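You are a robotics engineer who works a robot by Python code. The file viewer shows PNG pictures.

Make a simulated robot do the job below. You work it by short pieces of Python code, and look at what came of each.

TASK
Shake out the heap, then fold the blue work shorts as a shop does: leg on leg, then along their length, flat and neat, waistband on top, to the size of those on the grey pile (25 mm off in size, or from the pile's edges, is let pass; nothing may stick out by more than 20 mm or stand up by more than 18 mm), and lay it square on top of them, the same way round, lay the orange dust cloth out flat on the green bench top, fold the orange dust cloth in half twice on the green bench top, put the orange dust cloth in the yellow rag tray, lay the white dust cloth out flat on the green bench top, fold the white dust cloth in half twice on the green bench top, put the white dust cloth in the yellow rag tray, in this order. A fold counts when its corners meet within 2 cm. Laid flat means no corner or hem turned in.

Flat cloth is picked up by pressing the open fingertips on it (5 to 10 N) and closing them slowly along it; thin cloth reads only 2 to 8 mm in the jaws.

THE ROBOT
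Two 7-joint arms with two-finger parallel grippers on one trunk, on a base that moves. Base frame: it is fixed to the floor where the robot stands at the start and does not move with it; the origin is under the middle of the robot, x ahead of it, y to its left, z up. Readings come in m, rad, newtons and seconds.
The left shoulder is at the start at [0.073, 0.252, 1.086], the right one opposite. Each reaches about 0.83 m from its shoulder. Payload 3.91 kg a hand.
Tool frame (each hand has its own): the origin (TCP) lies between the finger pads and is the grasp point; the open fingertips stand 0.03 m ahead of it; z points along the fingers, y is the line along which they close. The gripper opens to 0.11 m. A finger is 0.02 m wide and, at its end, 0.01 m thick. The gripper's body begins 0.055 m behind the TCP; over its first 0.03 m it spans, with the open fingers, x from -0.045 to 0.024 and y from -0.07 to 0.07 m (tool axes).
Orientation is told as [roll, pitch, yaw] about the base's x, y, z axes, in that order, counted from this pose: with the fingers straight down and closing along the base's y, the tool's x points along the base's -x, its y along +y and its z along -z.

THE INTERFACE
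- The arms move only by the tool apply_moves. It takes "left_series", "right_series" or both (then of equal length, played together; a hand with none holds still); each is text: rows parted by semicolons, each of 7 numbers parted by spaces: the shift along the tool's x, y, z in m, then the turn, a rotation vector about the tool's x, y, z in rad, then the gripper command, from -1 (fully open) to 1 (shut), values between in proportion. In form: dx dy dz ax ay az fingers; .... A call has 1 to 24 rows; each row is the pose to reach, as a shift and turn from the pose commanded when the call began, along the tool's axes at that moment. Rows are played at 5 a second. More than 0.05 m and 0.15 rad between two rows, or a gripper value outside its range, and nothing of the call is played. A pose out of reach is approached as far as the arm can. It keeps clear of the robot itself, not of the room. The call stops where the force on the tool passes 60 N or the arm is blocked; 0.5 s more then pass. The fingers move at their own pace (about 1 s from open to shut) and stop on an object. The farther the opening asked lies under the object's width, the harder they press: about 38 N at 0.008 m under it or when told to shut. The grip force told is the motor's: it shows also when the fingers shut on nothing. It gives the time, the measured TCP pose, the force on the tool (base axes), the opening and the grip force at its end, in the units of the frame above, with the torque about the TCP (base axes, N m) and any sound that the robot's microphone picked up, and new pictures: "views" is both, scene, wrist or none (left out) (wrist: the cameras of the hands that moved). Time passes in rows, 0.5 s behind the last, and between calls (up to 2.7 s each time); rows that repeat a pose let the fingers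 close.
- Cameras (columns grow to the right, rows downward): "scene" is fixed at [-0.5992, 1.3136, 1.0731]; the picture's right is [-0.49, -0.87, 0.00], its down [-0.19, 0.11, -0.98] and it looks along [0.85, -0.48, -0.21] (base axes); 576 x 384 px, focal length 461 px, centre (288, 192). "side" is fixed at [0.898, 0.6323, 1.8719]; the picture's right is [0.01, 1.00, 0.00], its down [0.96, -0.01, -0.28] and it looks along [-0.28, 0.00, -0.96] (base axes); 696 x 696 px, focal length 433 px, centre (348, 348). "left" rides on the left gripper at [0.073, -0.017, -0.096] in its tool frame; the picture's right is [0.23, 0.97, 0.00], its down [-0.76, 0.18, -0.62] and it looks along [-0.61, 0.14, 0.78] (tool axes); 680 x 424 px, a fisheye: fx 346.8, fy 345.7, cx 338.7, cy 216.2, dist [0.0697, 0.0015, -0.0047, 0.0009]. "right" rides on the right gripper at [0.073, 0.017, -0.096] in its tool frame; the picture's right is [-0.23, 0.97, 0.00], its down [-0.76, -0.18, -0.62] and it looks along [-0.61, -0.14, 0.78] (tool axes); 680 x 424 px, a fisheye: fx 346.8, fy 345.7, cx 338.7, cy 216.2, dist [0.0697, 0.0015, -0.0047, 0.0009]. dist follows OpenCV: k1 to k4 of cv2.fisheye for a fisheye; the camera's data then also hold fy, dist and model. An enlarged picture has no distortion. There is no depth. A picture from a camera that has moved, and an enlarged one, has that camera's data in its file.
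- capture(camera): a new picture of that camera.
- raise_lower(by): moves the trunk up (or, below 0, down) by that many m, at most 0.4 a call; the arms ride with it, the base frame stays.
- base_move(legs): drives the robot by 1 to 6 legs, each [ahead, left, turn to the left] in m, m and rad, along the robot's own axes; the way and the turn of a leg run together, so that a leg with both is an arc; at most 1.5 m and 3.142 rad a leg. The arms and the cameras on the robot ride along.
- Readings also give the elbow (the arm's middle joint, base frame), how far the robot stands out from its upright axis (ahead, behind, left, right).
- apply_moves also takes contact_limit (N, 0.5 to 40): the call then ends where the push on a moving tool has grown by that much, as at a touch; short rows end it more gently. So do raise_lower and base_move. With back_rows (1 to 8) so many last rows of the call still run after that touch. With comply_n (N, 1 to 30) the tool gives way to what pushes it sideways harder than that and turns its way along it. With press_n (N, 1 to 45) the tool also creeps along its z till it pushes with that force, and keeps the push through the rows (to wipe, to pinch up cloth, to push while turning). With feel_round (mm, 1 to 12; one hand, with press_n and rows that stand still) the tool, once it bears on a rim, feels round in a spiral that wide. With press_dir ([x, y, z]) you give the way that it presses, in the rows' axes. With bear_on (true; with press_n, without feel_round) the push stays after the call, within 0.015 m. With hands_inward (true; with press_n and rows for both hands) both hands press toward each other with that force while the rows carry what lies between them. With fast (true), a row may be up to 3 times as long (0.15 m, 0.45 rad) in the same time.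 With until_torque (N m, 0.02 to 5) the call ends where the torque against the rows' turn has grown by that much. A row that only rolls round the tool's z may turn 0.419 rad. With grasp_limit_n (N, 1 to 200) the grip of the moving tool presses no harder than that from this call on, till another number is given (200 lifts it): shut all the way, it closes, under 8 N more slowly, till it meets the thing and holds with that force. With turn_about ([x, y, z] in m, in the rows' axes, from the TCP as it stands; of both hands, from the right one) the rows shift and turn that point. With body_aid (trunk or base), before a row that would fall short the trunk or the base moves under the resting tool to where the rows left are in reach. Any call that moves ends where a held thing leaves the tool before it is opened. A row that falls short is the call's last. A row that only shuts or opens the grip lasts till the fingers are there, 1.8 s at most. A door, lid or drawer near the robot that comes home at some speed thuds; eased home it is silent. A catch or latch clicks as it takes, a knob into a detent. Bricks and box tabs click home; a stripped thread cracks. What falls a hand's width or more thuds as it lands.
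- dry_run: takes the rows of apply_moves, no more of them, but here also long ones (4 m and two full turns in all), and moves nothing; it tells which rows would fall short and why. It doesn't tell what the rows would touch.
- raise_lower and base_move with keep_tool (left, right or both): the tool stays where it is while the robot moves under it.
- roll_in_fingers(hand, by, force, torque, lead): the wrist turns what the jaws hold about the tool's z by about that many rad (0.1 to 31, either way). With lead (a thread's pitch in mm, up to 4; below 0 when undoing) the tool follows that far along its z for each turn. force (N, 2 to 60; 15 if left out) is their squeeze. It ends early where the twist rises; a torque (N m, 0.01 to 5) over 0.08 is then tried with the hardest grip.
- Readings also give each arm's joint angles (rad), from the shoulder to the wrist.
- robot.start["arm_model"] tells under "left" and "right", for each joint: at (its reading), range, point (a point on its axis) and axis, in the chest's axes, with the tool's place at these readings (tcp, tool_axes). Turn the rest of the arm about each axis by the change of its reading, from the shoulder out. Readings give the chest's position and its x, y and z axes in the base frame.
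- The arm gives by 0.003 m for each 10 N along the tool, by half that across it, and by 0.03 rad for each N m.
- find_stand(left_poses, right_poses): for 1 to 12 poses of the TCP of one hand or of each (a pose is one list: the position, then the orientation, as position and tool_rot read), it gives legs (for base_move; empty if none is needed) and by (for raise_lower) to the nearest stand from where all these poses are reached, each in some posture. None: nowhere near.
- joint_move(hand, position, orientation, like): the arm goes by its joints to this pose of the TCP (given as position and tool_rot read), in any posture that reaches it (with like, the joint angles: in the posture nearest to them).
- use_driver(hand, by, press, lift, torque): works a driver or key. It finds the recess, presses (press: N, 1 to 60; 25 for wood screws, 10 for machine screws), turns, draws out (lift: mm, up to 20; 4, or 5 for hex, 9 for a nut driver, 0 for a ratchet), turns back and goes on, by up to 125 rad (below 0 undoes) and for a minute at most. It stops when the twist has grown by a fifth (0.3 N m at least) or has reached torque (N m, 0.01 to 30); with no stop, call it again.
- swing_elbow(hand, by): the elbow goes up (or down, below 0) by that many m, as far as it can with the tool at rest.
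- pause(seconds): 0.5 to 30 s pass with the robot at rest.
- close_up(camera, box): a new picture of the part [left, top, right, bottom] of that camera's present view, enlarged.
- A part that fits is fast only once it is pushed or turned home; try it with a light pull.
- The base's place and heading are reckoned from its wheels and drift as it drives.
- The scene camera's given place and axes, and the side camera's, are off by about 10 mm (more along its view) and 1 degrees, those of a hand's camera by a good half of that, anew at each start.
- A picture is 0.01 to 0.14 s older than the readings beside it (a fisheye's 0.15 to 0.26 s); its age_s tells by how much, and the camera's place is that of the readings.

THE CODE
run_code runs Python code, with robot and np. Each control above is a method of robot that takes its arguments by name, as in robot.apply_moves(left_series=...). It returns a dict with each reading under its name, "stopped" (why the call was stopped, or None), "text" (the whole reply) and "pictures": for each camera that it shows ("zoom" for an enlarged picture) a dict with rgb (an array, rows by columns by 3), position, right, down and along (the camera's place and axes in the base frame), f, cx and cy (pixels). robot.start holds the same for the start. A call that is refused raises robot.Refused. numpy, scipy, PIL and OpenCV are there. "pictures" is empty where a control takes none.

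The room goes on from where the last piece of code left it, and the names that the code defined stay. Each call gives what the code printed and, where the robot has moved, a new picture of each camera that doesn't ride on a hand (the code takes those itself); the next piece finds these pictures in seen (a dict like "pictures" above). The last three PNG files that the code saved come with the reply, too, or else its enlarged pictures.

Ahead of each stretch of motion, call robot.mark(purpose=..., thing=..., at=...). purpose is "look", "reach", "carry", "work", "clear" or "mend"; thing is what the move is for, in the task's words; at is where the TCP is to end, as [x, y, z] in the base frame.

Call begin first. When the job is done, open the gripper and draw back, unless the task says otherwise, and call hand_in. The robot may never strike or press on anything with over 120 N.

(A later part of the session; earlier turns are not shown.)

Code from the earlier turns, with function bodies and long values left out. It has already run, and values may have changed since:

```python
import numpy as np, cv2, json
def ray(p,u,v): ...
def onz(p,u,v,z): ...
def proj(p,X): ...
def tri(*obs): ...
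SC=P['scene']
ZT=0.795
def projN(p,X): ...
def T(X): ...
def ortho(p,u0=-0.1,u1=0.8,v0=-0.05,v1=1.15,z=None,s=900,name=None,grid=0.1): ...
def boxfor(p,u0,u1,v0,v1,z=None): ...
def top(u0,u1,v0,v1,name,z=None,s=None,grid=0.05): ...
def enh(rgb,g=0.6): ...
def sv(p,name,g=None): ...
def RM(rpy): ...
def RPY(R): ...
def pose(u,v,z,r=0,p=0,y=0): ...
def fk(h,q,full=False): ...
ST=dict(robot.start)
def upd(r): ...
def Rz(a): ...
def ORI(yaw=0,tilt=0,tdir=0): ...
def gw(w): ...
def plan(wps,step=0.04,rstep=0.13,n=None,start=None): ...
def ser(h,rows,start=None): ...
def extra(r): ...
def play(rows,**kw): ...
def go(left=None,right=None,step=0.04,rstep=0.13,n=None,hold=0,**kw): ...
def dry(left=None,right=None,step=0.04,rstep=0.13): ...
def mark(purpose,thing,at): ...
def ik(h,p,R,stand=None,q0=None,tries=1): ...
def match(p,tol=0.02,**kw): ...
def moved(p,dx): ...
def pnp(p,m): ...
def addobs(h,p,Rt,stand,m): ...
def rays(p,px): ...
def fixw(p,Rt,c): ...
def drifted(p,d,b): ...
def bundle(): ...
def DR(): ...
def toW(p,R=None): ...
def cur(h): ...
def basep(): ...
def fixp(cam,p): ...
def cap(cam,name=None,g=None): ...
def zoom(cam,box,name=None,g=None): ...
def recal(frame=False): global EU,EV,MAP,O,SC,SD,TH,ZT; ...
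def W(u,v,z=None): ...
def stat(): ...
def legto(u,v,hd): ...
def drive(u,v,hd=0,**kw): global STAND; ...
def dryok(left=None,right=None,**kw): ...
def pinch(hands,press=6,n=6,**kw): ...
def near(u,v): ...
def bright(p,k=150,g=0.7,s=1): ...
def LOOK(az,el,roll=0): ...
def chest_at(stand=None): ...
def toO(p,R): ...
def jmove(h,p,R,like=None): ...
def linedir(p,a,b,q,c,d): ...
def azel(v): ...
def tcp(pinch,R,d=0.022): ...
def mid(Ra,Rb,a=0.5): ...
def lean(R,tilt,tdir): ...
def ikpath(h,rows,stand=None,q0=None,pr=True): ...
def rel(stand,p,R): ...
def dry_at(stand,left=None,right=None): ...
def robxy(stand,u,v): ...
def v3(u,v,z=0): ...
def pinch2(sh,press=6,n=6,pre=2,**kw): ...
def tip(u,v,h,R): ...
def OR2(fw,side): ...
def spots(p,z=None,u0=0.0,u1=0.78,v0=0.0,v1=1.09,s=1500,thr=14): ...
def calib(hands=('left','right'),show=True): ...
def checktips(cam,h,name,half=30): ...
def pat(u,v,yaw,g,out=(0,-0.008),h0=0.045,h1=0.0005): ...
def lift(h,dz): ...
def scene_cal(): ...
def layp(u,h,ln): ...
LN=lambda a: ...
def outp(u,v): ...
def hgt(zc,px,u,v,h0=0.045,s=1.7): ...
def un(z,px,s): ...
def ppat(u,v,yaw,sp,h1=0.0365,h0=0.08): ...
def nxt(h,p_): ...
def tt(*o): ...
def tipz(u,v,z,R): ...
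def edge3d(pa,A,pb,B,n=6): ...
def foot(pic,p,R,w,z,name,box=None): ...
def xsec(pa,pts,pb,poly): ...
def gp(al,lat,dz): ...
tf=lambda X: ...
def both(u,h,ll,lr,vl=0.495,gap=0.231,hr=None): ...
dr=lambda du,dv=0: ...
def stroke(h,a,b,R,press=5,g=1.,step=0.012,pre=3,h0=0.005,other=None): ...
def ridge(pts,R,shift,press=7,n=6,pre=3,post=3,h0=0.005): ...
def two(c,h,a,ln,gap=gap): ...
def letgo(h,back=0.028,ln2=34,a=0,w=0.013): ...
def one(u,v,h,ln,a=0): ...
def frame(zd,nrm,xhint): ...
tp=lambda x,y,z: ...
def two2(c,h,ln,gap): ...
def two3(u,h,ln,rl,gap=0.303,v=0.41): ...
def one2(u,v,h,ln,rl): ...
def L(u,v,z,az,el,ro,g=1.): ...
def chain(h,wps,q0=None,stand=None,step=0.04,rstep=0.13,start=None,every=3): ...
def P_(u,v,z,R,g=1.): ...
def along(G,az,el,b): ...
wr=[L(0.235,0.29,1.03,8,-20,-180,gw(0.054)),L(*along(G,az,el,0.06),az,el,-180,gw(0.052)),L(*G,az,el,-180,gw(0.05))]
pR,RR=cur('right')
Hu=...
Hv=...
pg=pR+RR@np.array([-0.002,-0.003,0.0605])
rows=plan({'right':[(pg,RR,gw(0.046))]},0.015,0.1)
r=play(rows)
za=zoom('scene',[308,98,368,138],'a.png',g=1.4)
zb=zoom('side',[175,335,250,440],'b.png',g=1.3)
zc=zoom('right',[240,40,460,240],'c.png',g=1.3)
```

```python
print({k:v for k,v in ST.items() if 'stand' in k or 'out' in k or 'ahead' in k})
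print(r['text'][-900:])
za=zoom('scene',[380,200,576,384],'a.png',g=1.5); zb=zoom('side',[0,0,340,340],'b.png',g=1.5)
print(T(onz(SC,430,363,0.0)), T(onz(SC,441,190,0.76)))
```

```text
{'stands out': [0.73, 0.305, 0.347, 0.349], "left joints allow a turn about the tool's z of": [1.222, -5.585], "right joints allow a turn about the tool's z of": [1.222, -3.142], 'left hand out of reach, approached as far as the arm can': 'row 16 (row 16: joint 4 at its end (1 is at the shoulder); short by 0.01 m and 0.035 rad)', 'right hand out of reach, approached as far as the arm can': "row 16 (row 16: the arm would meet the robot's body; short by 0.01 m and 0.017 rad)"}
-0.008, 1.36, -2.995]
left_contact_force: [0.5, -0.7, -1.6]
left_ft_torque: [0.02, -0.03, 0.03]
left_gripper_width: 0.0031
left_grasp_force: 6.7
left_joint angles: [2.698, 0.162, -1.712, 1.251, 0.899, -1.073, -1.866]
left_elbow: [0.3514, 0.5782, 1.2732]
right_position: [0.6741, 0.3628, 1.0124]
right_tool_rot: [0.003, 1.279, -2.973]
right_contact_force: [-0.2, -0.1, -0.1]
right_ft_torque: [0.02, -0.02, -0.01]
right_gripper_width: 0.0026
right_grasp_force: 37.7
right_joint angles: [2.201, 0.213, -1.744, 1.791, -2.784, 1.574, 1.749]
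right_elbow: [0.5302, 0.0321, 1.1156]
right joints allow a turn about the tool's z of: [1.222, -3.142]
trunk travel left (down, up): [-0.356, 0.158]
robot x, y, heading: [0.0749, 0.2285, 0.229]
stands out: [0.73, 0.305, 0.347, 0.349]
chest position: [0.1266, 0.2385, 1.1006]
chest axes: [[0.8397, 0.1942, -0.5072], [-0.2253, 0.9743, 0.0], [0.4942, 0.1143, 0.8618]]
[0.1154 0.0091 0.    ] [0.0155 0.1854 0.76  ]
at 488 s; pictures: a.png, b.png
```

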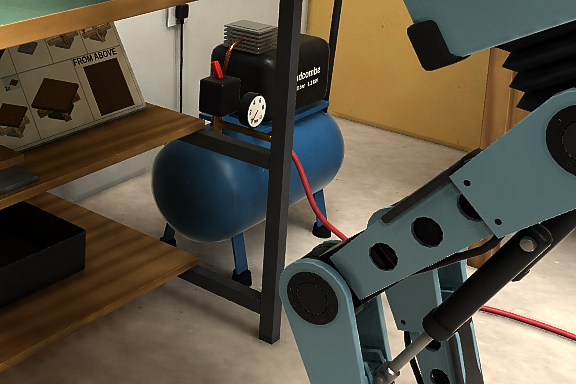

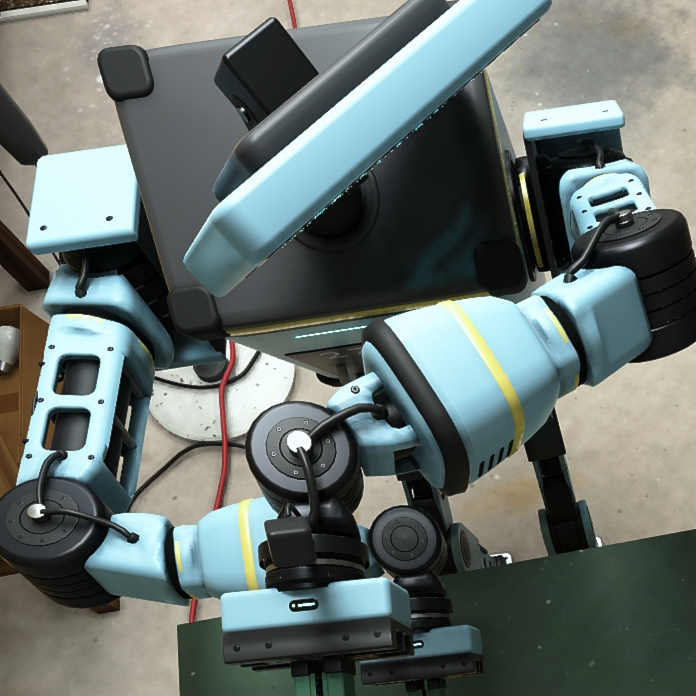

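```python
def lay(u,h,ln,gap=0.296,v=0.135,rl=(0,0)):
    return one2(u+0.003,v+gap/2,h,ln,rl[0]),one2(u,v-gap/2,h,ln,rl[1])
for stand in ((-0.19,0.28,0),(-0.2,0.25,0)):
    print('STAND',stand)
    S=[lay(0.42,0.2,30),lay(0.422,0.125,32),lay(0.335,0.058,42),lay(0.25,0.014,45)]
    st0={'left':S[0][0],'right':S[0][1]}
    ql=ik('left',*S[0][0][:2],stand=stand,q0=[2.1,0.4,-1,1.4,1,-1.7,-0.8])[1]; qr=ik('right',*S[0][1][:2],stand=stand,q0=[2.1,0.3,-1.3,1.3,-1.8,1.5,-0.5])[1]
    chain('left',[s[0] for s in S[1:]],q0=ql,stand=stand,start=st0,every=4)
    F=lambda v,h,th,u=0.294,g=1.:(tip(u,v,h,ORI(0,th,90)),ORI(0,th,90),g)
    wr=[s[1] for s in S[1:]]+[one2(0.215,-0.02,0.05,34,0),F(-0.07,0.04,60),F(-0.008,0.0,65),F(0.05,0.085,40),F(0.1325,0.115,0),F(0.21,0.08,-32),F(0.272,0.014,-45)]
    chain('right',wr,q0=qr,stand=stand,start=st0,every=3)
```

```text
STAND (-0.19, 0.28, 0)
0 [0.42 0.28 0.96] 0.0 [ 1.93  0.16 -1.17  1.55  0.85 -1.76 -0.4 ] [0.21 0.56 1.05]
4 [0.35 0.28 0.86] 0.0 [ 1.72  0.26 -1.38  1.94  0.53 -1.76 -0.11] [0.19 0.59 0.97]
7 [0.25 0.28 0.81] 0.0 [ 1.59  0.24 -1.57  2.18  0.3  -1.92  0.1 ] [0.17 0.58 0.93]
worst 0
0 [ 0.42 -0.01  0.96] 0.0 [ 2.03  0.95 -1.31  1.85 -1.97  1.43 -0.69] [ 0.1  -0.23  1.08]
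3 [ 0.37 -0.01  0.88] 0.0 [ 1.83  1.11 -1.38  2.15 -2.31  1.25 -0.45] [ 0.05 -0.26  1.05]
6 [ 0.26 -0.01  0.82] 0.007 [ 1.57  1.29 -1.49  2.47 -2.77  1.2  -0.16] [-0.02 -0.29  1.03]
9 [ 0.22 -0.02  0.85] 0.031 [ 1.62  1.47 -1.31  2.47 -2.19  1.08 -0.57] [-0.06 -0.3   1.07]
12 [ 0.23 -0.04  0.85] 0.0 [ 1.55  1.66 -1.34  2.42 -2.04  0.63 -1.07] [-0.12 -0.31  1.1 ]
15 [ 0.26 -0.05  0.85] 0.0 [ 1.58  1.61 -1.37  2.12 -1.15  0.56 -2.22] [-0.1  -0.31  1.09]
18 [ 0.29 -0.07  0.85] 0.0 [ 1.57  1.44 -1.33  1.76 -0.7   0.9  -2.92] [-0.06 -0.3   1.06]
21 [ 0.29 -0.07  0.84] 0.0 [ 0.93  0.86 -0.1   1.43 -1.22  1.72 -2.96] [-0.01 -0.22  0.9 ]
24 [0.29 0.01 0.82] 0.0 [ 0.88  0.7  -0.11  1.62 -1.41  1.64 -2.81] [-0.01 -0.19  0.86]
27 [0.29 0.06 0.89] 0.0 [ 1.19  0.71 -0.32  1.88 -1.61  1.8  -2.36] [ 0.06 -0.18  0.9 ]
30 [0.29 0.1  0.91] 0.0 [ 1.53  0.62 -0.69  1.92 -1.75  1.97 -2.08] [ 0.13 -0.15  0.96]
33 [0.29 0.15 0.91] 0.0 [ 1.94  0.48 -1.25  1.81 -1.69  1.97 -1.85] [ 0.19 -0.1   1.05]
36 [0.29 0.2  0.89] 0.0 [ 2.16  0.14 -1.68  1.55 -1.6   1.97 -1.75] [0.21 0.01 1.11]
39 [0.29 0.27 0.81] 0.0 [ 2.08 -0.32 -2.    1.01 -1.56  1.97 -1.85] [0.19 0.16 1.07]
worst 0.035
STAND (-0.2, 0.25, 0)
0 [0.42 0.28 0.96] 0.0 [ 1.92  0.23 -1.15  1.57  0.86 -1.74 -0.45] [0.2  0.55 1.04]
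4 [0.35 0.28 0.86] 0.0 [ 1.7   0.34 -1.34  1.98  0.52 -1.73 -0.16] [0.17 0.58 0.97]
7 [0.25 0.28 0.81] 0.0 [ 1.56  0.35 -1.52  2.23  0.27 -1.89  0.04] [0.15 0.58 0.92]
worst 0
0 [ 0.42 -0.01  0.96] 0.0 [ 2.05  0.87 -1.33  1.81 -1.99  1.44 -0.64] [ 0.11 -0.24  1.09]
3 [ 0.37 -0.01  0.88] 0.0 [ 1.85  1.02 -1.41  2.12 -2.33  1.3  -0.4 ] [ 0.06 -0.27  1.05]
6 [ 0.26 -0.01  0.82] 0.001 [ 1.61  1.17 -1.52  2.47 -2.78  1.32 -0.11] [ 0.01 -0.3   1.02]
9 [ 0.22 -0.02  0.85] 0.03 [ 1.68  1.32 -1.36  2.47 -2.24  1.21 -0.46] [-0.03 -0.32  1.05]
12 [ 0.23 -0.04  0.85] 0.0 [ 1.6   1.55 -1.37  2.44 -2.15  0.72 -0.93] [-0.1  -0.34  1.08]
15 [ 0.26 -0.05  0.85] 0.0 [ 1.59  1.54 -1.36  2.15 -1.32  0.55 -2.03] [-0.09 -0.34  1.08]
18 [ 0.29 -0.07  0.85] 0.0 [ 1.54  1.39 -1.28  1.79 -0.77  0.85 -2.82] [-0.05 -0.33  1.05]
21 [ 0.29 -0.07  0.84] 0.0 [ 1.    0.94 -0.32  1.47 -1.11  1.55 -2.96] [-0.01 -0.27  0.92]
24 [0.29 0.01 0.82] 0.0 [ 0.97  0.8  -0.34  1.63 -1.31  1.46 -2.8 ] [-0.   -0.24  0.89]
27 [0.29 0.06 0.89] 0.0 [ 1.31  0.76 -0.54  1.86 -1.56  1.64 -2.31] [ 0.06 -0.22  0.93]
30 [0.29 0.1  0.91] 0.0 [ 1.6   0.57 -0.79  1.87 -1.75  1.92 -2.04] [ 0.14 -0.17  0.97]
33 [0.29 0.15 0.91] 0.0 [ 1.95  0.38 -1.25  1.72 -1.71  1.97 -1.85] [ 0.19 -0.1   1.05]
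36 [0.29 0.2  0.89] 0.0 [ 2.16  0.04 -1.68  1.41 -1.61  1.97 -1.79] [0.2  0.01 1.11]
39 [0.29 0.27 0.81] 0.014 [ 2.05 -0.36 -1.93  0.92 -1.65  1.97 -1.9 ] [0.17 0.14 1.06]
worst 0.031
at 488 s; pictures: none, as the robot has not moved
```

```python
def FF(v,h,th,u,g=1.,yaw=180):
    R=ORI(yaw,th,90); return (tip(u,v,h,R),R,g)
for stand,uf in (((-0.3337,0.375,-0.6),0.15),((-0.3337,0.33,0),0.15)):
    print('STAND',stand)
    S=[lay(uf+0.17,0.2,30),lay(uf+0.172,0.125,32),lay(uf+0.085,0.058,42),lay(uf,0.014,45)]
    st0={'left':S[0][0],'right':S[0][1]}
    ql=ik('left',*S[0][0][:2],stand=stand,q0=[2.1,0.4,-1,1.4,1,-1.7,-0.8])[1]; qr=ik('right',*S[0][1][:2],stand=stand,q0=[2.1,0.3,-1.3,1.3,-1.8,1.5,-0.5])[1]
    chain('left',[s[0] for s in S[1:]]+[one2(uf-0.035,0.283,0.03,34,0)],q0=ql,stand=stand,start=st0,every=4)
    u=uf+0.044; Rm=ORI(-135,45,45)
    wr=[s[1] for s in S[1:]]+[one2(uf-0.035,-0.02,0.03,34,0),(tip(uf-0.02,-0.07,0.06,Rm),Rm,1.),FF(-0.07,0.02,62,u),FF(-0.008,0.0,65,u),FF(0.05,0.085,40,u),FF(0.1325,0.115,0,u),FF(0.21,0.08,-32,u),FF(0.272,0.014,-45,u)]
    chain('right',wr,q0=qr,stand=stand,start=st0,every=3)
```

```text
STAND (-0.3337, 0.375, -0.6)
0 [0.32 0.28 0.96] 0.0 [ 2.01 -0.15 -1.21  1.04  0.81 -1.6  -0.5 ] [0.06 0.54 1.07]
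4 [0.24 0.28 0.86] 0.0 [ 1.77 -0.01 -1.42  1.58  0.5  -1.66 -0.11] [0.05 0.59 0.99]
8 [0.11 0.28 0.83] 0.0 [ 1.64 -0.03 -1.44  1.86  0.54 -1.92  0.05] [0.04 0.58 0.95]
worst 0
0 [ 0.32 -0.01  0.96] 0.0 [ 2.03  0.99 -1.3   1.57 -1.9   1.32 -1.01] [-0.06 -0.14  1.08]
3 [ 0.26 -0.01  0.87] 0.0 [ 1.81  1.22 -1.35  1.92 -2.17  1.04 -0.75] [-0.13 -0.18  1.05]
6 [ 0.16 -0.01  0.82] 0.0 [ 1.58  1.48 -1.46  2.28 -2.63  0.86 -0.37] [-0.22 -0.21  1.06]
9 [ 0.11 -0.03  0.84] 0.0 [ 1.66  1.61 -1.39  2.3  -2.09  0.9  -0.61] [-0.25 -0.21  1.09]
12 [ 0.12 -0.05  0.85] 0.0 [ 1.69  1.69 -1.38  2.13 -1.61  0.76 -0.75] [-0.28 -0.21  1.1 ]
15 [ 0.13 -0.07  0.86] 0.0 [ 1.72  1.69 -1.43  1.95 -1.14  0.72 -0.9 ] [-0.28 -0.21  1.1 ]
18 [ 0.14 -0.07  0.86] 0.0 [ 1.74  1.58 -1.43  1.74 -0.91  0.92 -0.79] [-0.24 -0.21  1.08]
21 [ 0.17 -0.07  0.85] 0.0 [ 1.76  1.37 -1.44  1.39 -0.77  1.21 -0.63] [-0.18 -0.2   1.06]
24 [ 0.19 -0.07  0.83] 0.0 [ 1.75  1.13 -1.46  0.97 -0.62  1.51 -0.5 ] [-0.11 -0.17  1.03]
27 [ 0.19 -0.03  0.8 ] 0.0 [ 1.65  1.01 -1.45  0.87 -0.49  1.56 -0.39] [-0.09 -0.15  1.01]
30 [0.19 0.04 0.87] 0.0 [ 1.9   1.14 -1.5   1.42 -0.83  1.3   0.1 ] [-0.11 -0.17  1.06]
33 [0.19 0.08 0.9 ] 0.0 [ 2.14  1.04 -1.58  1.65 -1.2   1.36  0.57] [-0.08 -0.15  1.1 ]
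36 [0.19 0.13 0.92] 0.0 [ 2.28  0.8  -1.68  1.72 -1.43  1.55  0.9 ] [-0.02 -0.1   1.13]
39 [0.19 0.18 0.9 ] 0.0 [ 2.31  0.46 -1.81  1.64 -1.55  1.74  1.13] [ 0.04 -0.01  1.15]
42 [0.19 0.25 0.85] 0.0 [ 2.2   0.07 -1.95  1.35 -1.61  1.89  1.22] [0.07 0.12 1.11]
43 [0.19 0.27 0.81] 0.0 [ 2.12 -0.09 -2.01  1.17 -1.65  1.91  1.21] [0.06 0.17 1.08]
worst 0
STAND (-0.3337, 0.33, 0)
0 [0.32 0.28 0.96] 0.0 [ 1.98 -0.03 -1.19  1.2   0.82 -1.63 -0.5 ] [0.07 0.54 1.06]
4 [0.24 0.28 0.86] 0.0 [ 1.75  0.11 -1.4   1.71  0.49 -1.68 -0.14] [0.05 0.59 0.98]
8 [0.11 0.28 0.83] 0.0 [ 1.62  0.09 -1.41  1.99  0.54 -1.93  0.03] [0.03 0.58 0.94]
worst 0
0 [ 0.32 -0.01  0.96] 0.0 [ 2.03  0.94 -1.31  1.63 -1.94  1.35 -0.9 ] [-0.05 -0.18  1.08]
3 [ 0.26 -0.01  0.87] 0.0 [ 1.82  1.15 -1.37  1.98 -2.24  1.12 -0.63] [-0.11 -0.22  1.05]
6 [ 0.16 -0.01  0.82] 0.0 [ 1.59  1.39 -1.47  2.35 -2.69  1.01 -0.27] [-0.18 -0.25  1.05]
9 [ 0.11 -0.03  0.84] 0.0 [ 1.68  1.53 -1.4   2.38 -2.2   1.   -0.43] [-0.22 -0.26  1.08]
12 [ 0.12 -0.05  0.85] 0.0 [ 1.7   1.64 -1.39  2.24 -1.77  0.79 -0.53] [-0.26 -0.26  1.09]
15 [ 0.13 -0.07  0.86] 0.0 [ 1.71  1.68 -1.43  2.07 -1.3   0.67 -0.68] [-0.27 -0.26  1.1 ]
18 [ 0.14 -0.07  0.86] 0.0 [ 1.74  1.58 -1.43  1.87 -1.    0.83 -0.64] [-0.24 -0.26  1.08]
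21 [ 0.17 -0.07  0.85] 0.0 [ 1.75  1.39 -1.43  1.55 -0.81  1.11 -0.53] [-0.18 -0.25  1.06]
24 [ 0.19 -0.07  0.83] 0.0 [ 1.73  1.18 -1.45  1.18 -0.62  1.37 -0.41] [-0.12 -0.22  1.04]
27 [ 0.19 -0.03  0.8 ] 0.0 [ 1.64  1.06 -1.46  1.08 -0.48  1.4  -0.32] [-0.09 -0.2   1.01]
30 [0.19 0.04 0.87] 0.0 [ 1.92  1.13 -1.53  1.53 -0.85  1.2   0.19] [-0.1  -0.21  1.06]
33 [0.19 0.08 0.9 ] 0.0 [ 2.17  0.99 -1.61  1.71 -1.21  1.3   0.68] [-0.06 -0.19  1.1 ]
36 [0.19 0.13 0.92] 0.0 [ 2.32  0.71 -1.73  1.72 -1.4   1.51  0.99] [ 0.   -0.12  1.14]
39 [0.19 0.18 0.9 ] 0.0 [ 2.34  0.35 -1.86  1.58 -1.48  1.7   1.18] [ 0.05 -0.01  1.16]
42 [0.19 0.25 0.85] 0.0 [ 2.22 -0.06 -2.    1.23 -1.53  1.86  1.22] [0.07 0.12 1.12]
43 [0.19 0.27 0.81] 0.0 [ 2.12 -0.23 -2.07  1.   -1.57  1.89  1.18] [0.05 0.18 1.08]
worst 0
at 488 s; pictures: none, as the robot has not moved
```

```python
pL,RL=cur('left'); pR,RR=cur('right'); tL=pL+0.03*RL[:,2]; tR=pR+0.03*RR[:,2]
endL,endR=lay(0.32,0.17,32,gap=0.292)
c0=(tL+tR)/2; c1=(endL[0]+endR[0])/2+0.03*endR[1][:,2]
wl=[];wr=[]
for a in (0.2,0.4,0.6,0.8):
    Rr=mid(RR,endR[1],a); Rl=mid(RL,endL[1],a); c=c0+(c1-c0)*a+np.array([0,0,0.03*np.sin(np.pi*a)]); x=Rr[:,0]; gp=0.286
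    wl.append((c+x*gp/2-0.03*Rl[:,2],Rl,1.)); wr.append((c-x*gp/2-0.03*Rr[:,2],Rr,1.))
wl.append(endL); wr.append(endR)
chain('left',wl,every=4); chain('right',wr,every=4); ok,t=dryok(left=wl,right=wr); print(t)
if ok:
    mark('work','orange dust cloth',endR[0])
    r=go(left=wl,right=wr,step=0.028,rstep=0.1); stat()
    za=zoom('scene',[290,90,450,197],'a.png',g=1.3); zb=zoom('side',[20,330,240,480],'b.png',g=1.2)
```

```text
0 [0.39 0.37 1.28] 0.0 [ 2.68  0.12 -1.7   1.19  0.92 -1.13 -1.78] [0.02 0.63 1.27]
4 [0.39 0.36 1.22] 0.0 [ 2.6  -0.02 -1.64  1.    1.01 -1.32 -1.45] [0.03 0.58 1.25]
8 [0.37 0.34 1.13] 0.0 [ 2.47 -0.08 -1.58  0.97  1.09 -1.46 -1.02] [0.05 0.56 1.21]
12 [0.33 0.3  1.  ] 0.0 [ 2.27 -0.1  -1.53  1.04  1.13 -1.47 -0.5 ] [0.06 0.56 1.15]
13 [0.32 0.28 0.97] 0.0 [ 2.21 -0.11 -1.52  1.06  1.13 -1.45 -0.38] [0.06 0.55 1.13]
worst 0
0 [0.3  0.33 1.  ] 0.0 [ 2.24  0.33 -1.77  1.9  -2.74  1.51  1.65] [0.05 0.04 1.13]
4 [0.28 0.21 1.  ] 0.0 [ 2.43  0.76 -1.89  2.11 -2.49  1.13  1.07] [-0.02 -0.09  1.17]
8 [0.29 0.1  0.99] 0.0 [ 2.61  0.99 -2.04  1.98 -2.02  0.89  0.13] [-0.09 -0.15  1.18]
12 [0.31 0.01 0.98] 0.0 [ 2.62  0.98 -2.09  1.67 -1.65  0.96 -0.76] [-0.08 -0.14  1.18]
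13 [ 0.32 -0.01  0.97] 0.0 [ 2.61  0.96 -2.1   1.58 -1.61  1.   -0.94] [-0.08 -0.14  1.18]
worst 0
every row is in reach
>> left joints allow a turn about the tool's z of: [2.618, -3.665] | right joints allow a turn about the tool's z of: [3.84, -1.92]
left T [0.3071 0.2835 0.9978] rpy [ 32.   0. -76.] F [-0.8, -0.8, 0.3] w 0.0031 gf 6.1 q [ 2.2  -0.11 -1.5   1.06  1.12 -1.46 -0.39]
right T [ 0.3048 -0.0112  0.9969] rpy [ 32.   0. -76.] F [-1.0, 0.6, -0.1] w 0.0026 gf 38.0 q [ 2.54  0.97 -2.    1.58 -1.64  1.04 -0.95]
base [-0.3337  0.3751] -0.6 chest [-0.2816  0.3728  1.1015] t 492.3
at 493 s; pictures: scene, side, a.png, b.png
```

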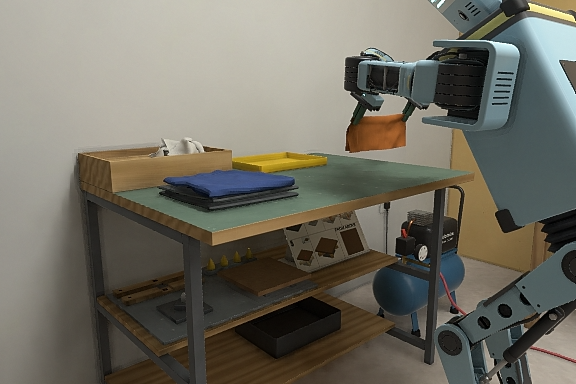

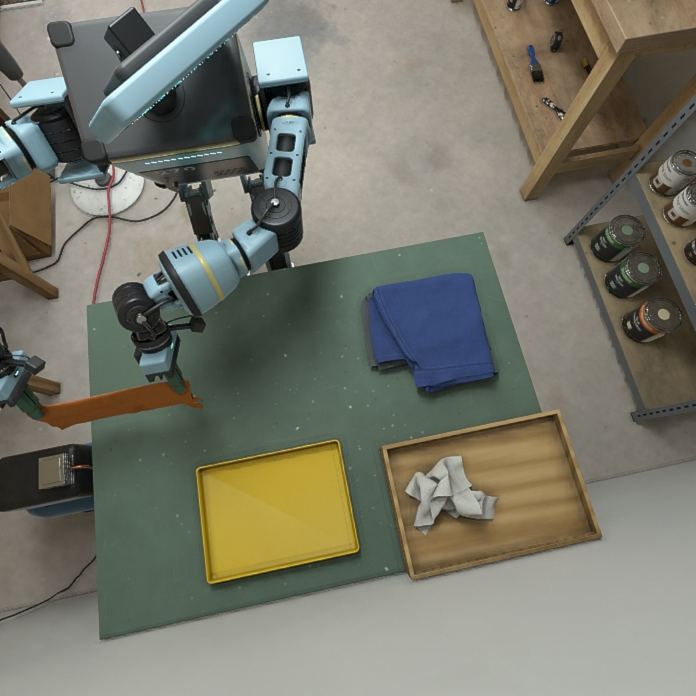

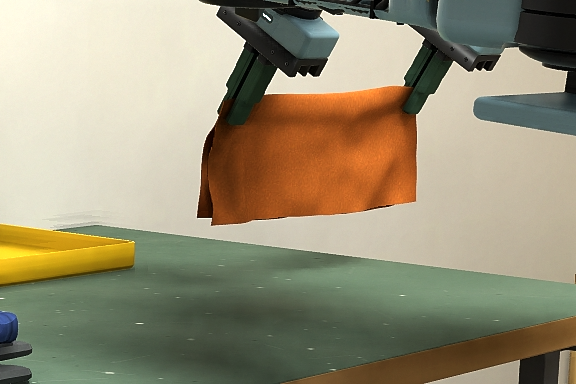

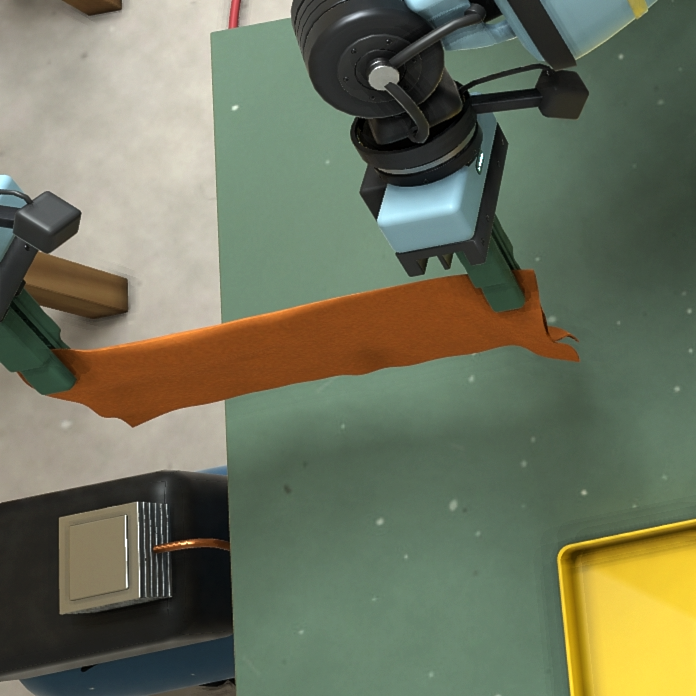

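```python
print([np.round(T(onz(zb,*q,ZT)),4) for q in ((211,33),(219,290),(226,420),(233,620))])
print(tt((zb,133,427),(za,416,202)),tt((zb,579,361),(za,197,217)),tt((zb,577,340),(za,213,225)))
uf=0.15; kw=dict(gap=0.297,rl=(8,0),v=0.139)
S=[lay(uf+0.172,0.125,33,**kw),lay(uf+0.145,0.103,36,**kw),lay(uf+0.085,0.058,41,**kw),lay(uf+0.03,0.026,44,**kw),lay(uf,0.014,45,**kw)]
chain('left',[s[0] for s in S],every=2); print(dryok(left=[s[0] for s in S],right=[s[1] for s in S])[1])
```

```text
[array([ 0.001 , -0.0028,  0.8005]), array([ 0.2244, -0.0038,  0.8005]), array([ 0.3293, -0.002 ,  0.8005]), array([ 0.4799, -0.0021,  0.8005])]
(array([ 0.3265, -0.0428,  0.8609]), array([0.0089, 0.0089])) (array([0.3509, 0.2936, 0.8724]), array([0.0008, 0.0008])) (array([0.3328, 0.2908, 0.8652]), array([0.0019, 0.0019]))
0 [0.32 0.29 0.93] 0.0 [ 2.16 -0.17 -1.58  0.99  1.06 -1.48 -0.34] [0.06 0.53 1.11]
2 [0.28 0.29 0.89] 0.0 [ 2.1  -0.11 -1.67  1.29  0.93 -1.53 -0.07] [0.07 0.55 1.09]
4 [0.22 0.29 0.85] 0.0 [ 2.04 -0.09 -1.76  1.53  0.81 -1.62  0.18] [0.07 0.56 1.07]
6 [0.15 0.29 0.81] 0.0 [ 1.98 -0.13 -1.84  1.71  0.72 -1.75  0.39] [0.06 0.55 1.04]
worst 0
every row is in reach
at 493 s; pictures: scene, side
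```

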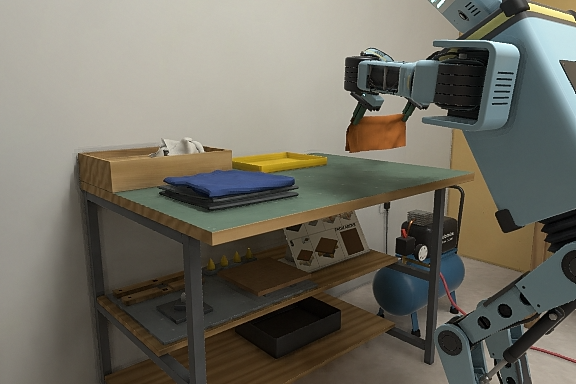

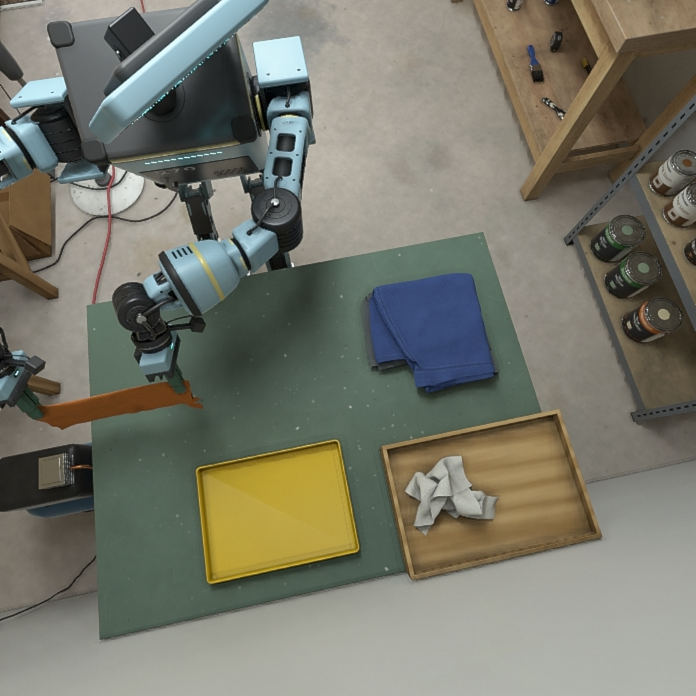

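```python
mark('work','orange dust cloth',S[-1][1][0])
r=go(left=[s[0] for s in S],right=[s[1] for s in S],step=0.018,rstep=0.08); stat()
za=zoom('scene',[350,130,490,223],'a.png',g=1.3); zb=zoom('side',[40,300,240,430],'b.png',g=1.2)
```

```text
>> left joints allow a turn about the tool's z of: [1.396, -3.491] | right joints allow a turn about the tool's z of: [3.316, -2.793]
left T [0.1324 0.2806 0.833 ] rpy [ 45.   6. -70.] F [-0.7, -0.3, -0.7] w 0.0031 gf 6.1 q [ 1.97 -0.13 -1.84  1.7   0.72 -1.74  0.39]
right T [ 0.1281 -0.0085  0.8335] rpy [ 45.   0. -76.] F [-0.5, 0.0, 0.5] w 0.0028 gf 38.1 q [ 2.22  1.47 -2.16  2.3  -2.7   0.83 -0.25]
base [-0.3337  0.375 ] -0.6 chest [-0.2817  0.3723  1.1019] t 496.8
at 497 s; pictures: scene, side, a.png, b.png
```

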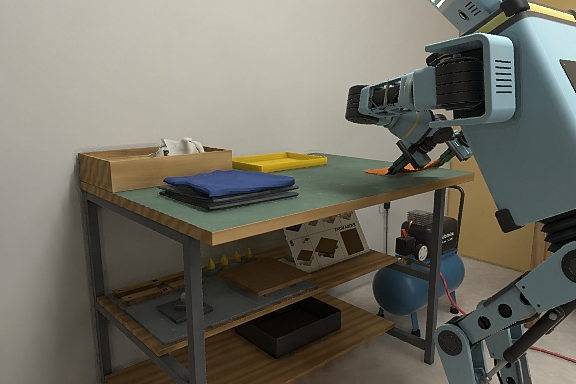

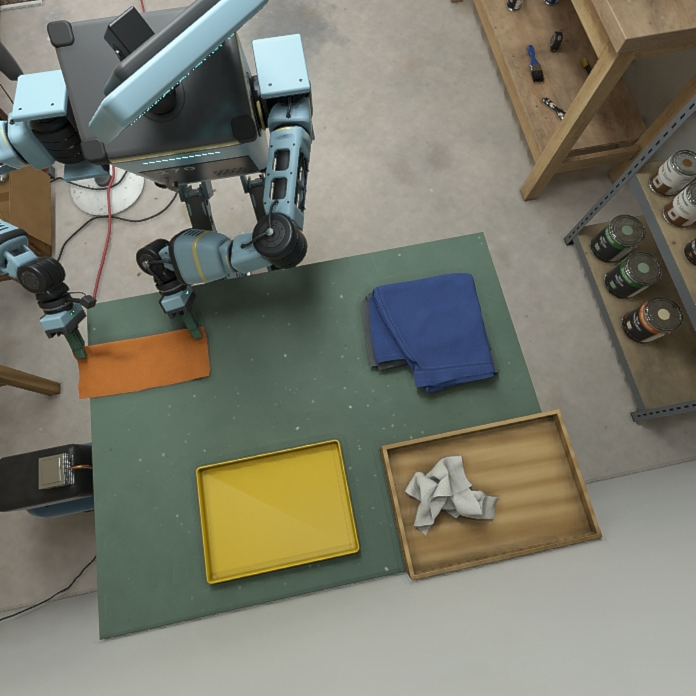

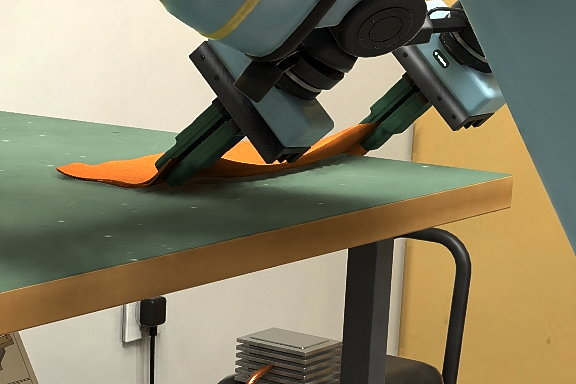

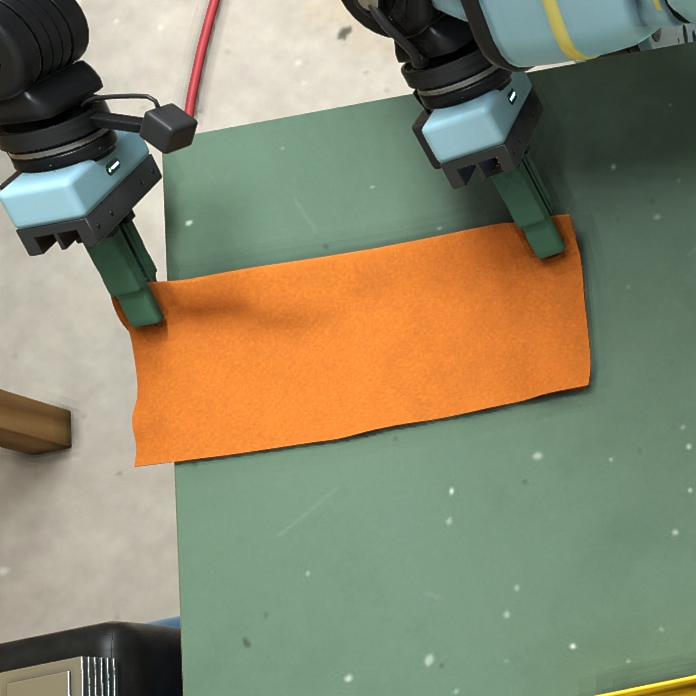

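```python
u=0.193; Rm=ORI(-135,45,45); Rp=lean(ORI(-90),18,0)
ll=letgo('left'); lr=letgo('right')
mark('clear','orange dust cloth',lr[-1][0])
r=go(left=ll,right=lr,step=0.012,rstep=0.08)
wl=[(tip(0.125,0.36,0.10,lean(ORI(-90),28,0)),lean(ORI(-90),28,0),gw(0.02)),(tip(0.17,0.5,0.17,Rp),Rp,gw(0.02)),(tip(0.21,0.60,0.19,Rp),Rp,gw(0.02))]
wr=[(tip(0.115,-0.055,0.05,mid(lr[-1][1],Rm,0.5)),mid(lr[-1][1],Rm,0.5),gw(0.025)),(tip(0.13,-0.09,0.055,Rm),Rm,gw(0.04)),FF(-0.08,0.025,62,u,gw(0.05))]
ok,t=dryok(left=wl,right=wr); print(t)
if ok:
    mark('reach','orange dust cloth',wr[-1][0])
    r=go(left=wl,right=wr,step=0.03,rstep=0.12)
stat()
zb=top(0.08,0.32,-0.12,0.36,'b.png'); zc=cap('right','c.png'); za=zoom('scene',[350,140,470,200],'a.png',g=1.2)
```

```text
>> left joints allow a turn about the tool's z of: [2.618, -3.142] | right joints allow a turn about the tool's z of: [3.491, -2.443]
every row is in reach
>> left joints allow a turn about the tool's z of: [2.443, -3.491] | right joints allow a turn about the tool's z of: [3.665, -2.443]
left T [0.2018 0.6005 1.0188] rpy [ 18.  -0. -76.] F [0.4, 0.2, -0.3] w 0.0198 gf 0.0 q [ 2.2   0.85 -1.34  1.91  1.45 -1.68 -0.52]
right T [ 0.1923 -0.1058  0.8406] rpy [ -62.   -0. -166.] F [-0.1, -0.2, 0.0] w 0.0497 gf 0.1 q [ 1.98  0.95 -2.12  0.65 -0.11  1.69 -0.57]
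base [-0.3337  0.375 ] -0.6 chest [-0.2809  0.3742  1.0981] t 503.4
at 503 s; pictures: scene, side, b.png, c.png, a.png
```

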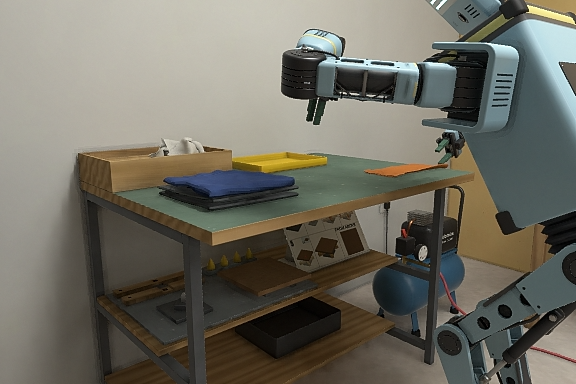

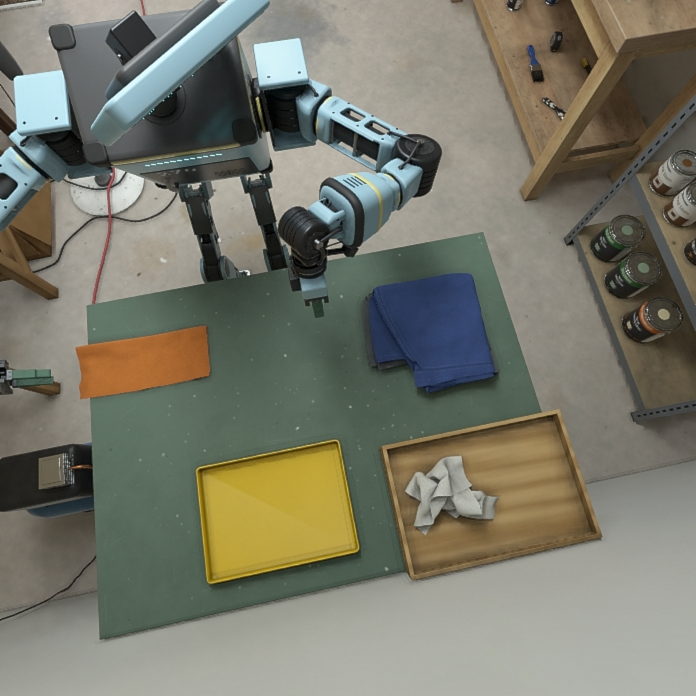

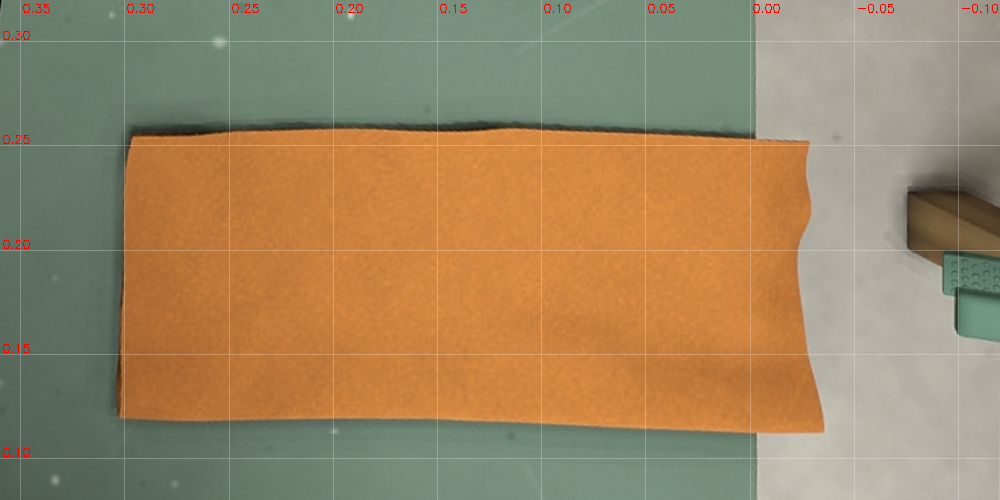

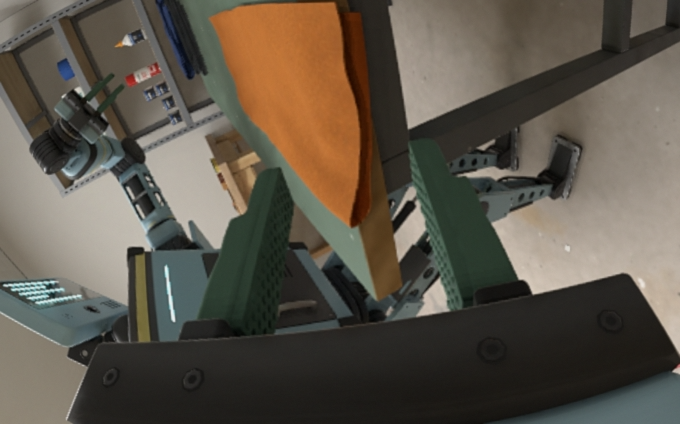

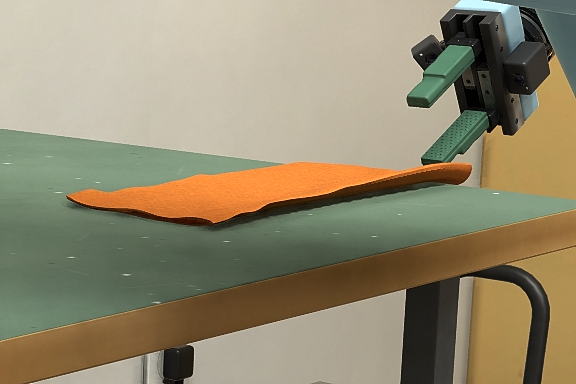

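```python
zc=zoom('right',[270,0,450,240],'c.png',g=1.3); zb=zoom('side',[55,335,125,405],'b.png',g=1.1); zl=cap('left','a.png')
```

```text
at 503 s; pictures: c.png, b.png, a.png
```

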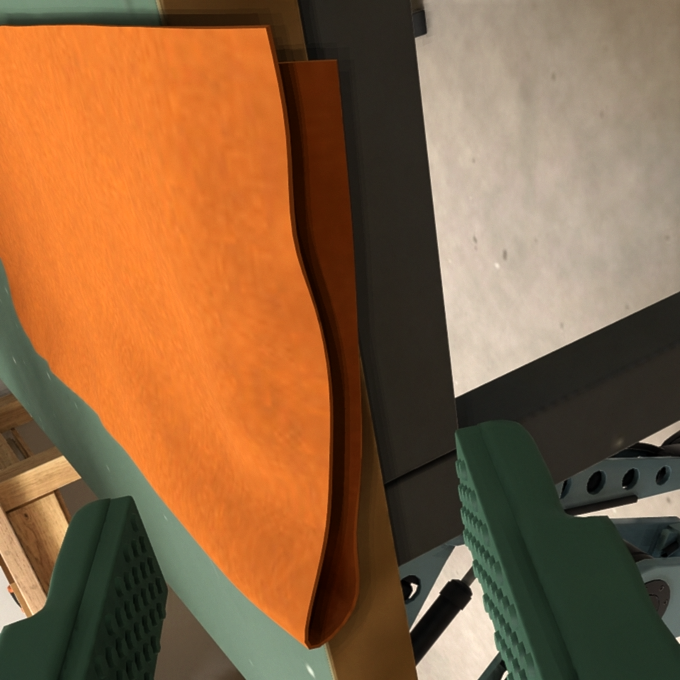

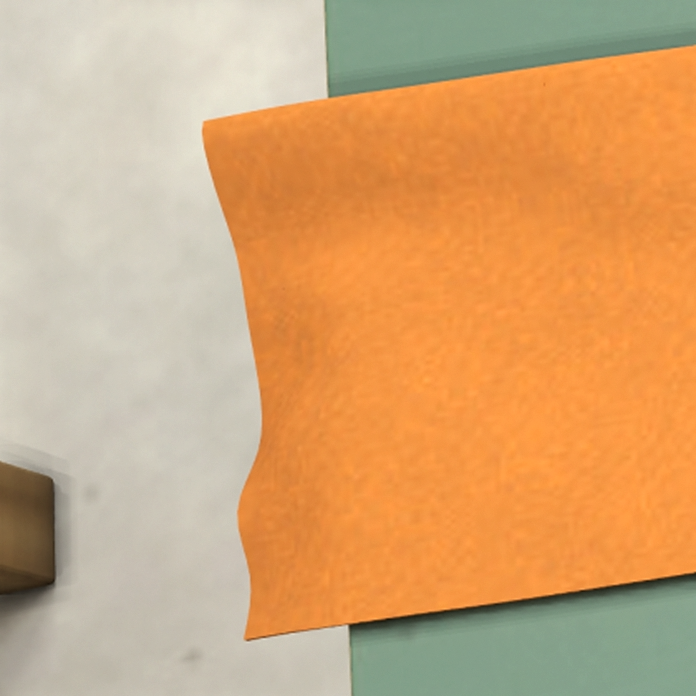

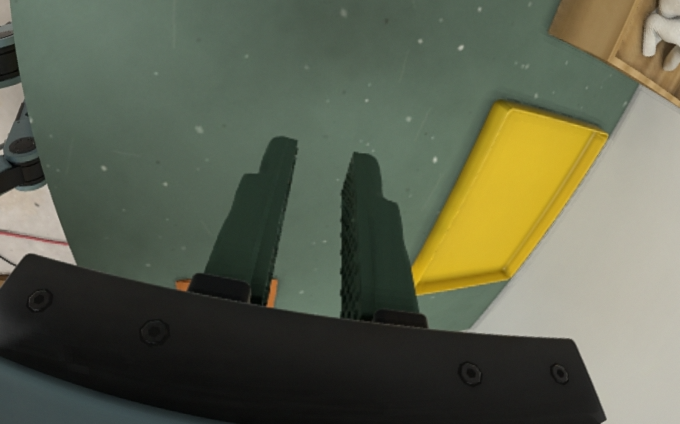

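```python
pR,RR=cur('right')
print(tt((zb,245,639),(zc,268,27)),tt((zb,203,122),(zc,312,648)))
He=xsec(zb,[(245,639),(250,570),(238,515),(261,430),(256,360),(245,290),(230,230),(210,170),(203,125)],zc,[(268,27),(285,130),(297,240),(315,300),(330,370),(332,450),(327,540),(315,610),(310,648)])
# bench edge seen by the right camera
print([np.round(T(onz(zc,*q,ZT)),4) for q in ((157,5),(329,660))])
print(T(zc['position']))
```

```text
(array([ 0.2515, -0.0326,  0.7932]), array([0.0013, 0.0013])) (array([ 0.1184, -0.0275,  0.8129]), array([0.0008, 0.0008]))
(245, 639) [ 0.25  -0.033  0.793] 1.3
(250, 570) [ 0.232 -0.031  0.793] 1.6
(238, 515) [ 0.218 -0.032  0.795] 1.1
(261, 430) [ 0.196 -0.028  0.792] 0.6
(256, 360) [ 0.177 -0.028  0.794] 1.1
(245, 290) [ 0.16  -0.027  0.798] 1.2
(230, 230) [ 0.145 -0.028  0.803] 1.1
(210, 170) [ 0.13  -0.028  0.81 ] 0.7
(203, 125) [ 0.119 -0.028  0.813] 3.4
[array([ 0.2592, -0.0044,  0.8005]), array([ 0.0923, -0.006 ,  0.8005])]
[ 0.2657 -0.1897  0.8712]
at 503 s; pictures: none, as the robot has not moved
```

```python
u=0.187
wr=[FF(-0.045,0.009,70,u,gw(0.05)),FF(-0.006,0.006,72,u,gw(0.046))]
ok,t=dryok(right=wr); print(t)
if ok:
    mark('reach','orange dust cloth',wr[-1][0])
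    r=go(right=wr,step=0.016,rstep=0.08); stat()
    zc=zoom('right',[230,60,480,300],'c.png',g=1.3); zb=zoom('side',[55,335,125,405],'b.png',g=1.1)
```

```text
every row is in reach
>> right joints allow a turn about the tool's z of: [3.665, -2.618]
left T [0.2016 0.6004 1.0191] rpy [ 18.  -0. -76.] F [1.1, 0.2, 0.7] w 0.0198 gf 0.1 q [ 2.2   0.85 -1.34  1.91  1.45 -1.68 -0.52]
right T [ 0.1879 -0.0373  0.8138] rpy [ -72.    0. -166.] F [0.3, 0.2, -0.2] w 0.0459 gf 0.1 q [ 1.89  0.98 -2.03  0.89 -0.02  1.54 -0.58]
base [-0.3337  0.375 ] -0.6 chest [-0.281   0.374   1.0981] t 505.0
at 505 s; pictures: scene, side, c.png, b.png
```

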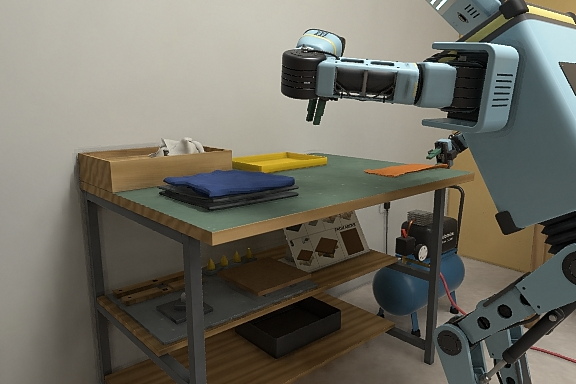

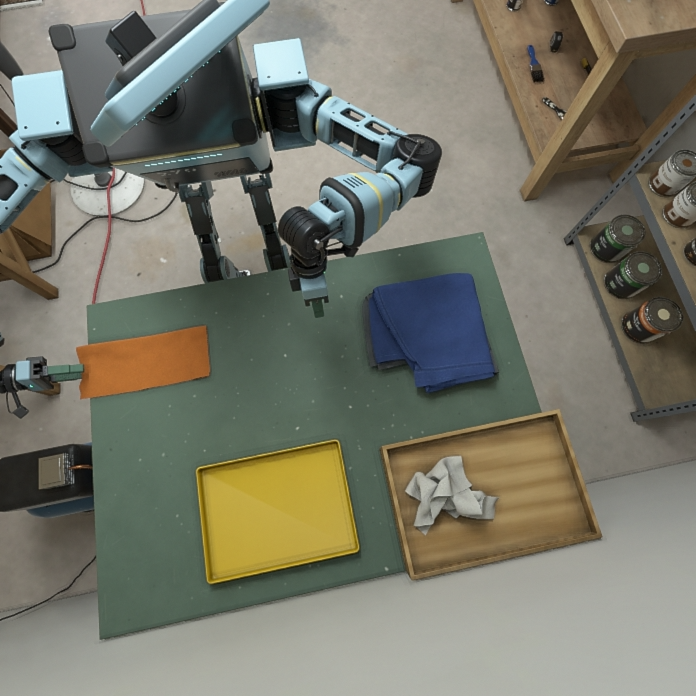

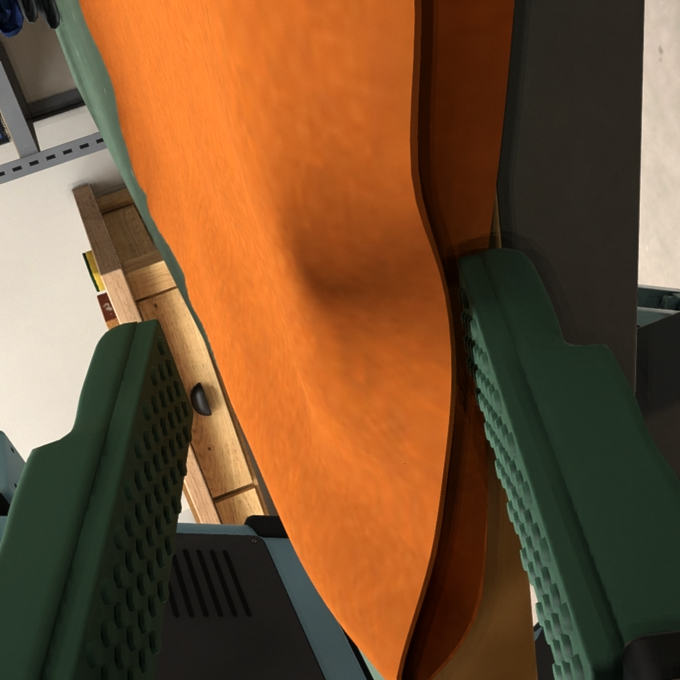

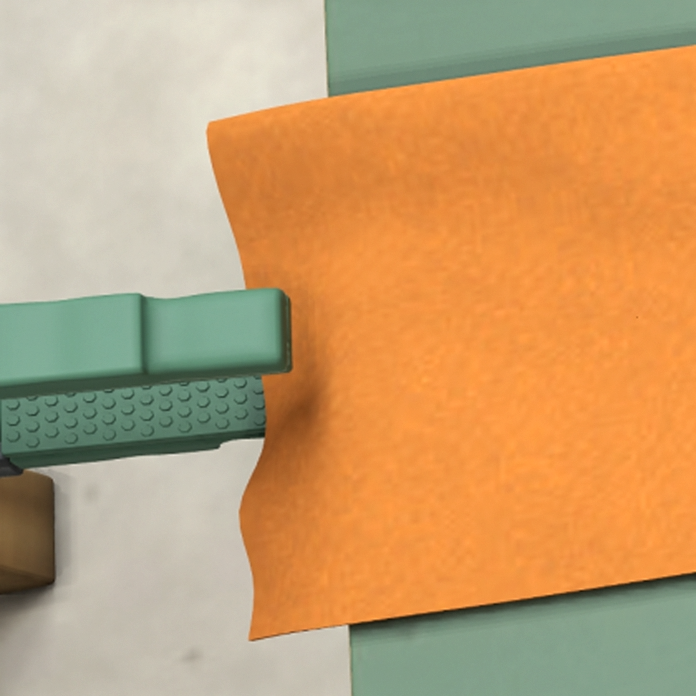

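```python
def LT(v,z,th,u,w,g=None):
    """pose from the lower pad's tip"""
    R=ORI(180,th,90); t=np.radians(th)
    return (tipz(u,v+w/2*np.cos(t),z+w/2*np.sin(t),R),R,gw(w) if g is None else g)
wr=[LT(-0.034,0.782,73,u,0.046),LT(-0.032,0.767,75,u,0.046),LT(-0.006,0.767,76,u,0.046),LT(-0.005,0.80,76,u,0.04)]
ok,t=dryok(right=wr); print(t)
if ok:
    mark('mend','orange dust cloth',wr[-1][0])
    r=go(right=wr,step=0.009,rstep=0.08,hold=0); stat()
    zc=zoom('right',[230,60,480,300],'c.png',g=1.3); zb=zoom('side',[55,335,125,405],'b.png',g=1.1)
```

```text
every row is in reach
>> right joints allow a turn about the tool's z of: [3.665, -2.618] | stops so far: 1, the hardest at 62 N | stopped in row 11 (right hand): the force on the tool passed its limit at 62 N (the readings are from after the stop); the commanded pose is now the measured one
STOPPED stopped in row 11 (right hand): the force on the tool passed its limit at 62 N (the readings are from after the stop); the commanded pose is now the measured one
left T [0.202  0.6005 1.0192] rpy [ 18.   0. -76.] F [0.4, 0.4, 0.3] w 0.0198 gf 0.0 q [ 2.2   0.85 -1.34  1.91  1.45 -1.68 -0.52]
right T [ 0.183  -0.0249  0.8001] rpy [ -73.    0. -167.] F [3.2, 0.3, -4.4] w 0.0479 gf 3.1 q [ 1.85  0.98 -2.02  0.92  0.    1.5  -0.61]
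base [-0.3337  0.375 ] -0.6 chest [-0.2807  0.3718  1.0982] t 508.4
at 508 s; hardest force stop 62 N; pictures: scene, side, c.png, b.png
```

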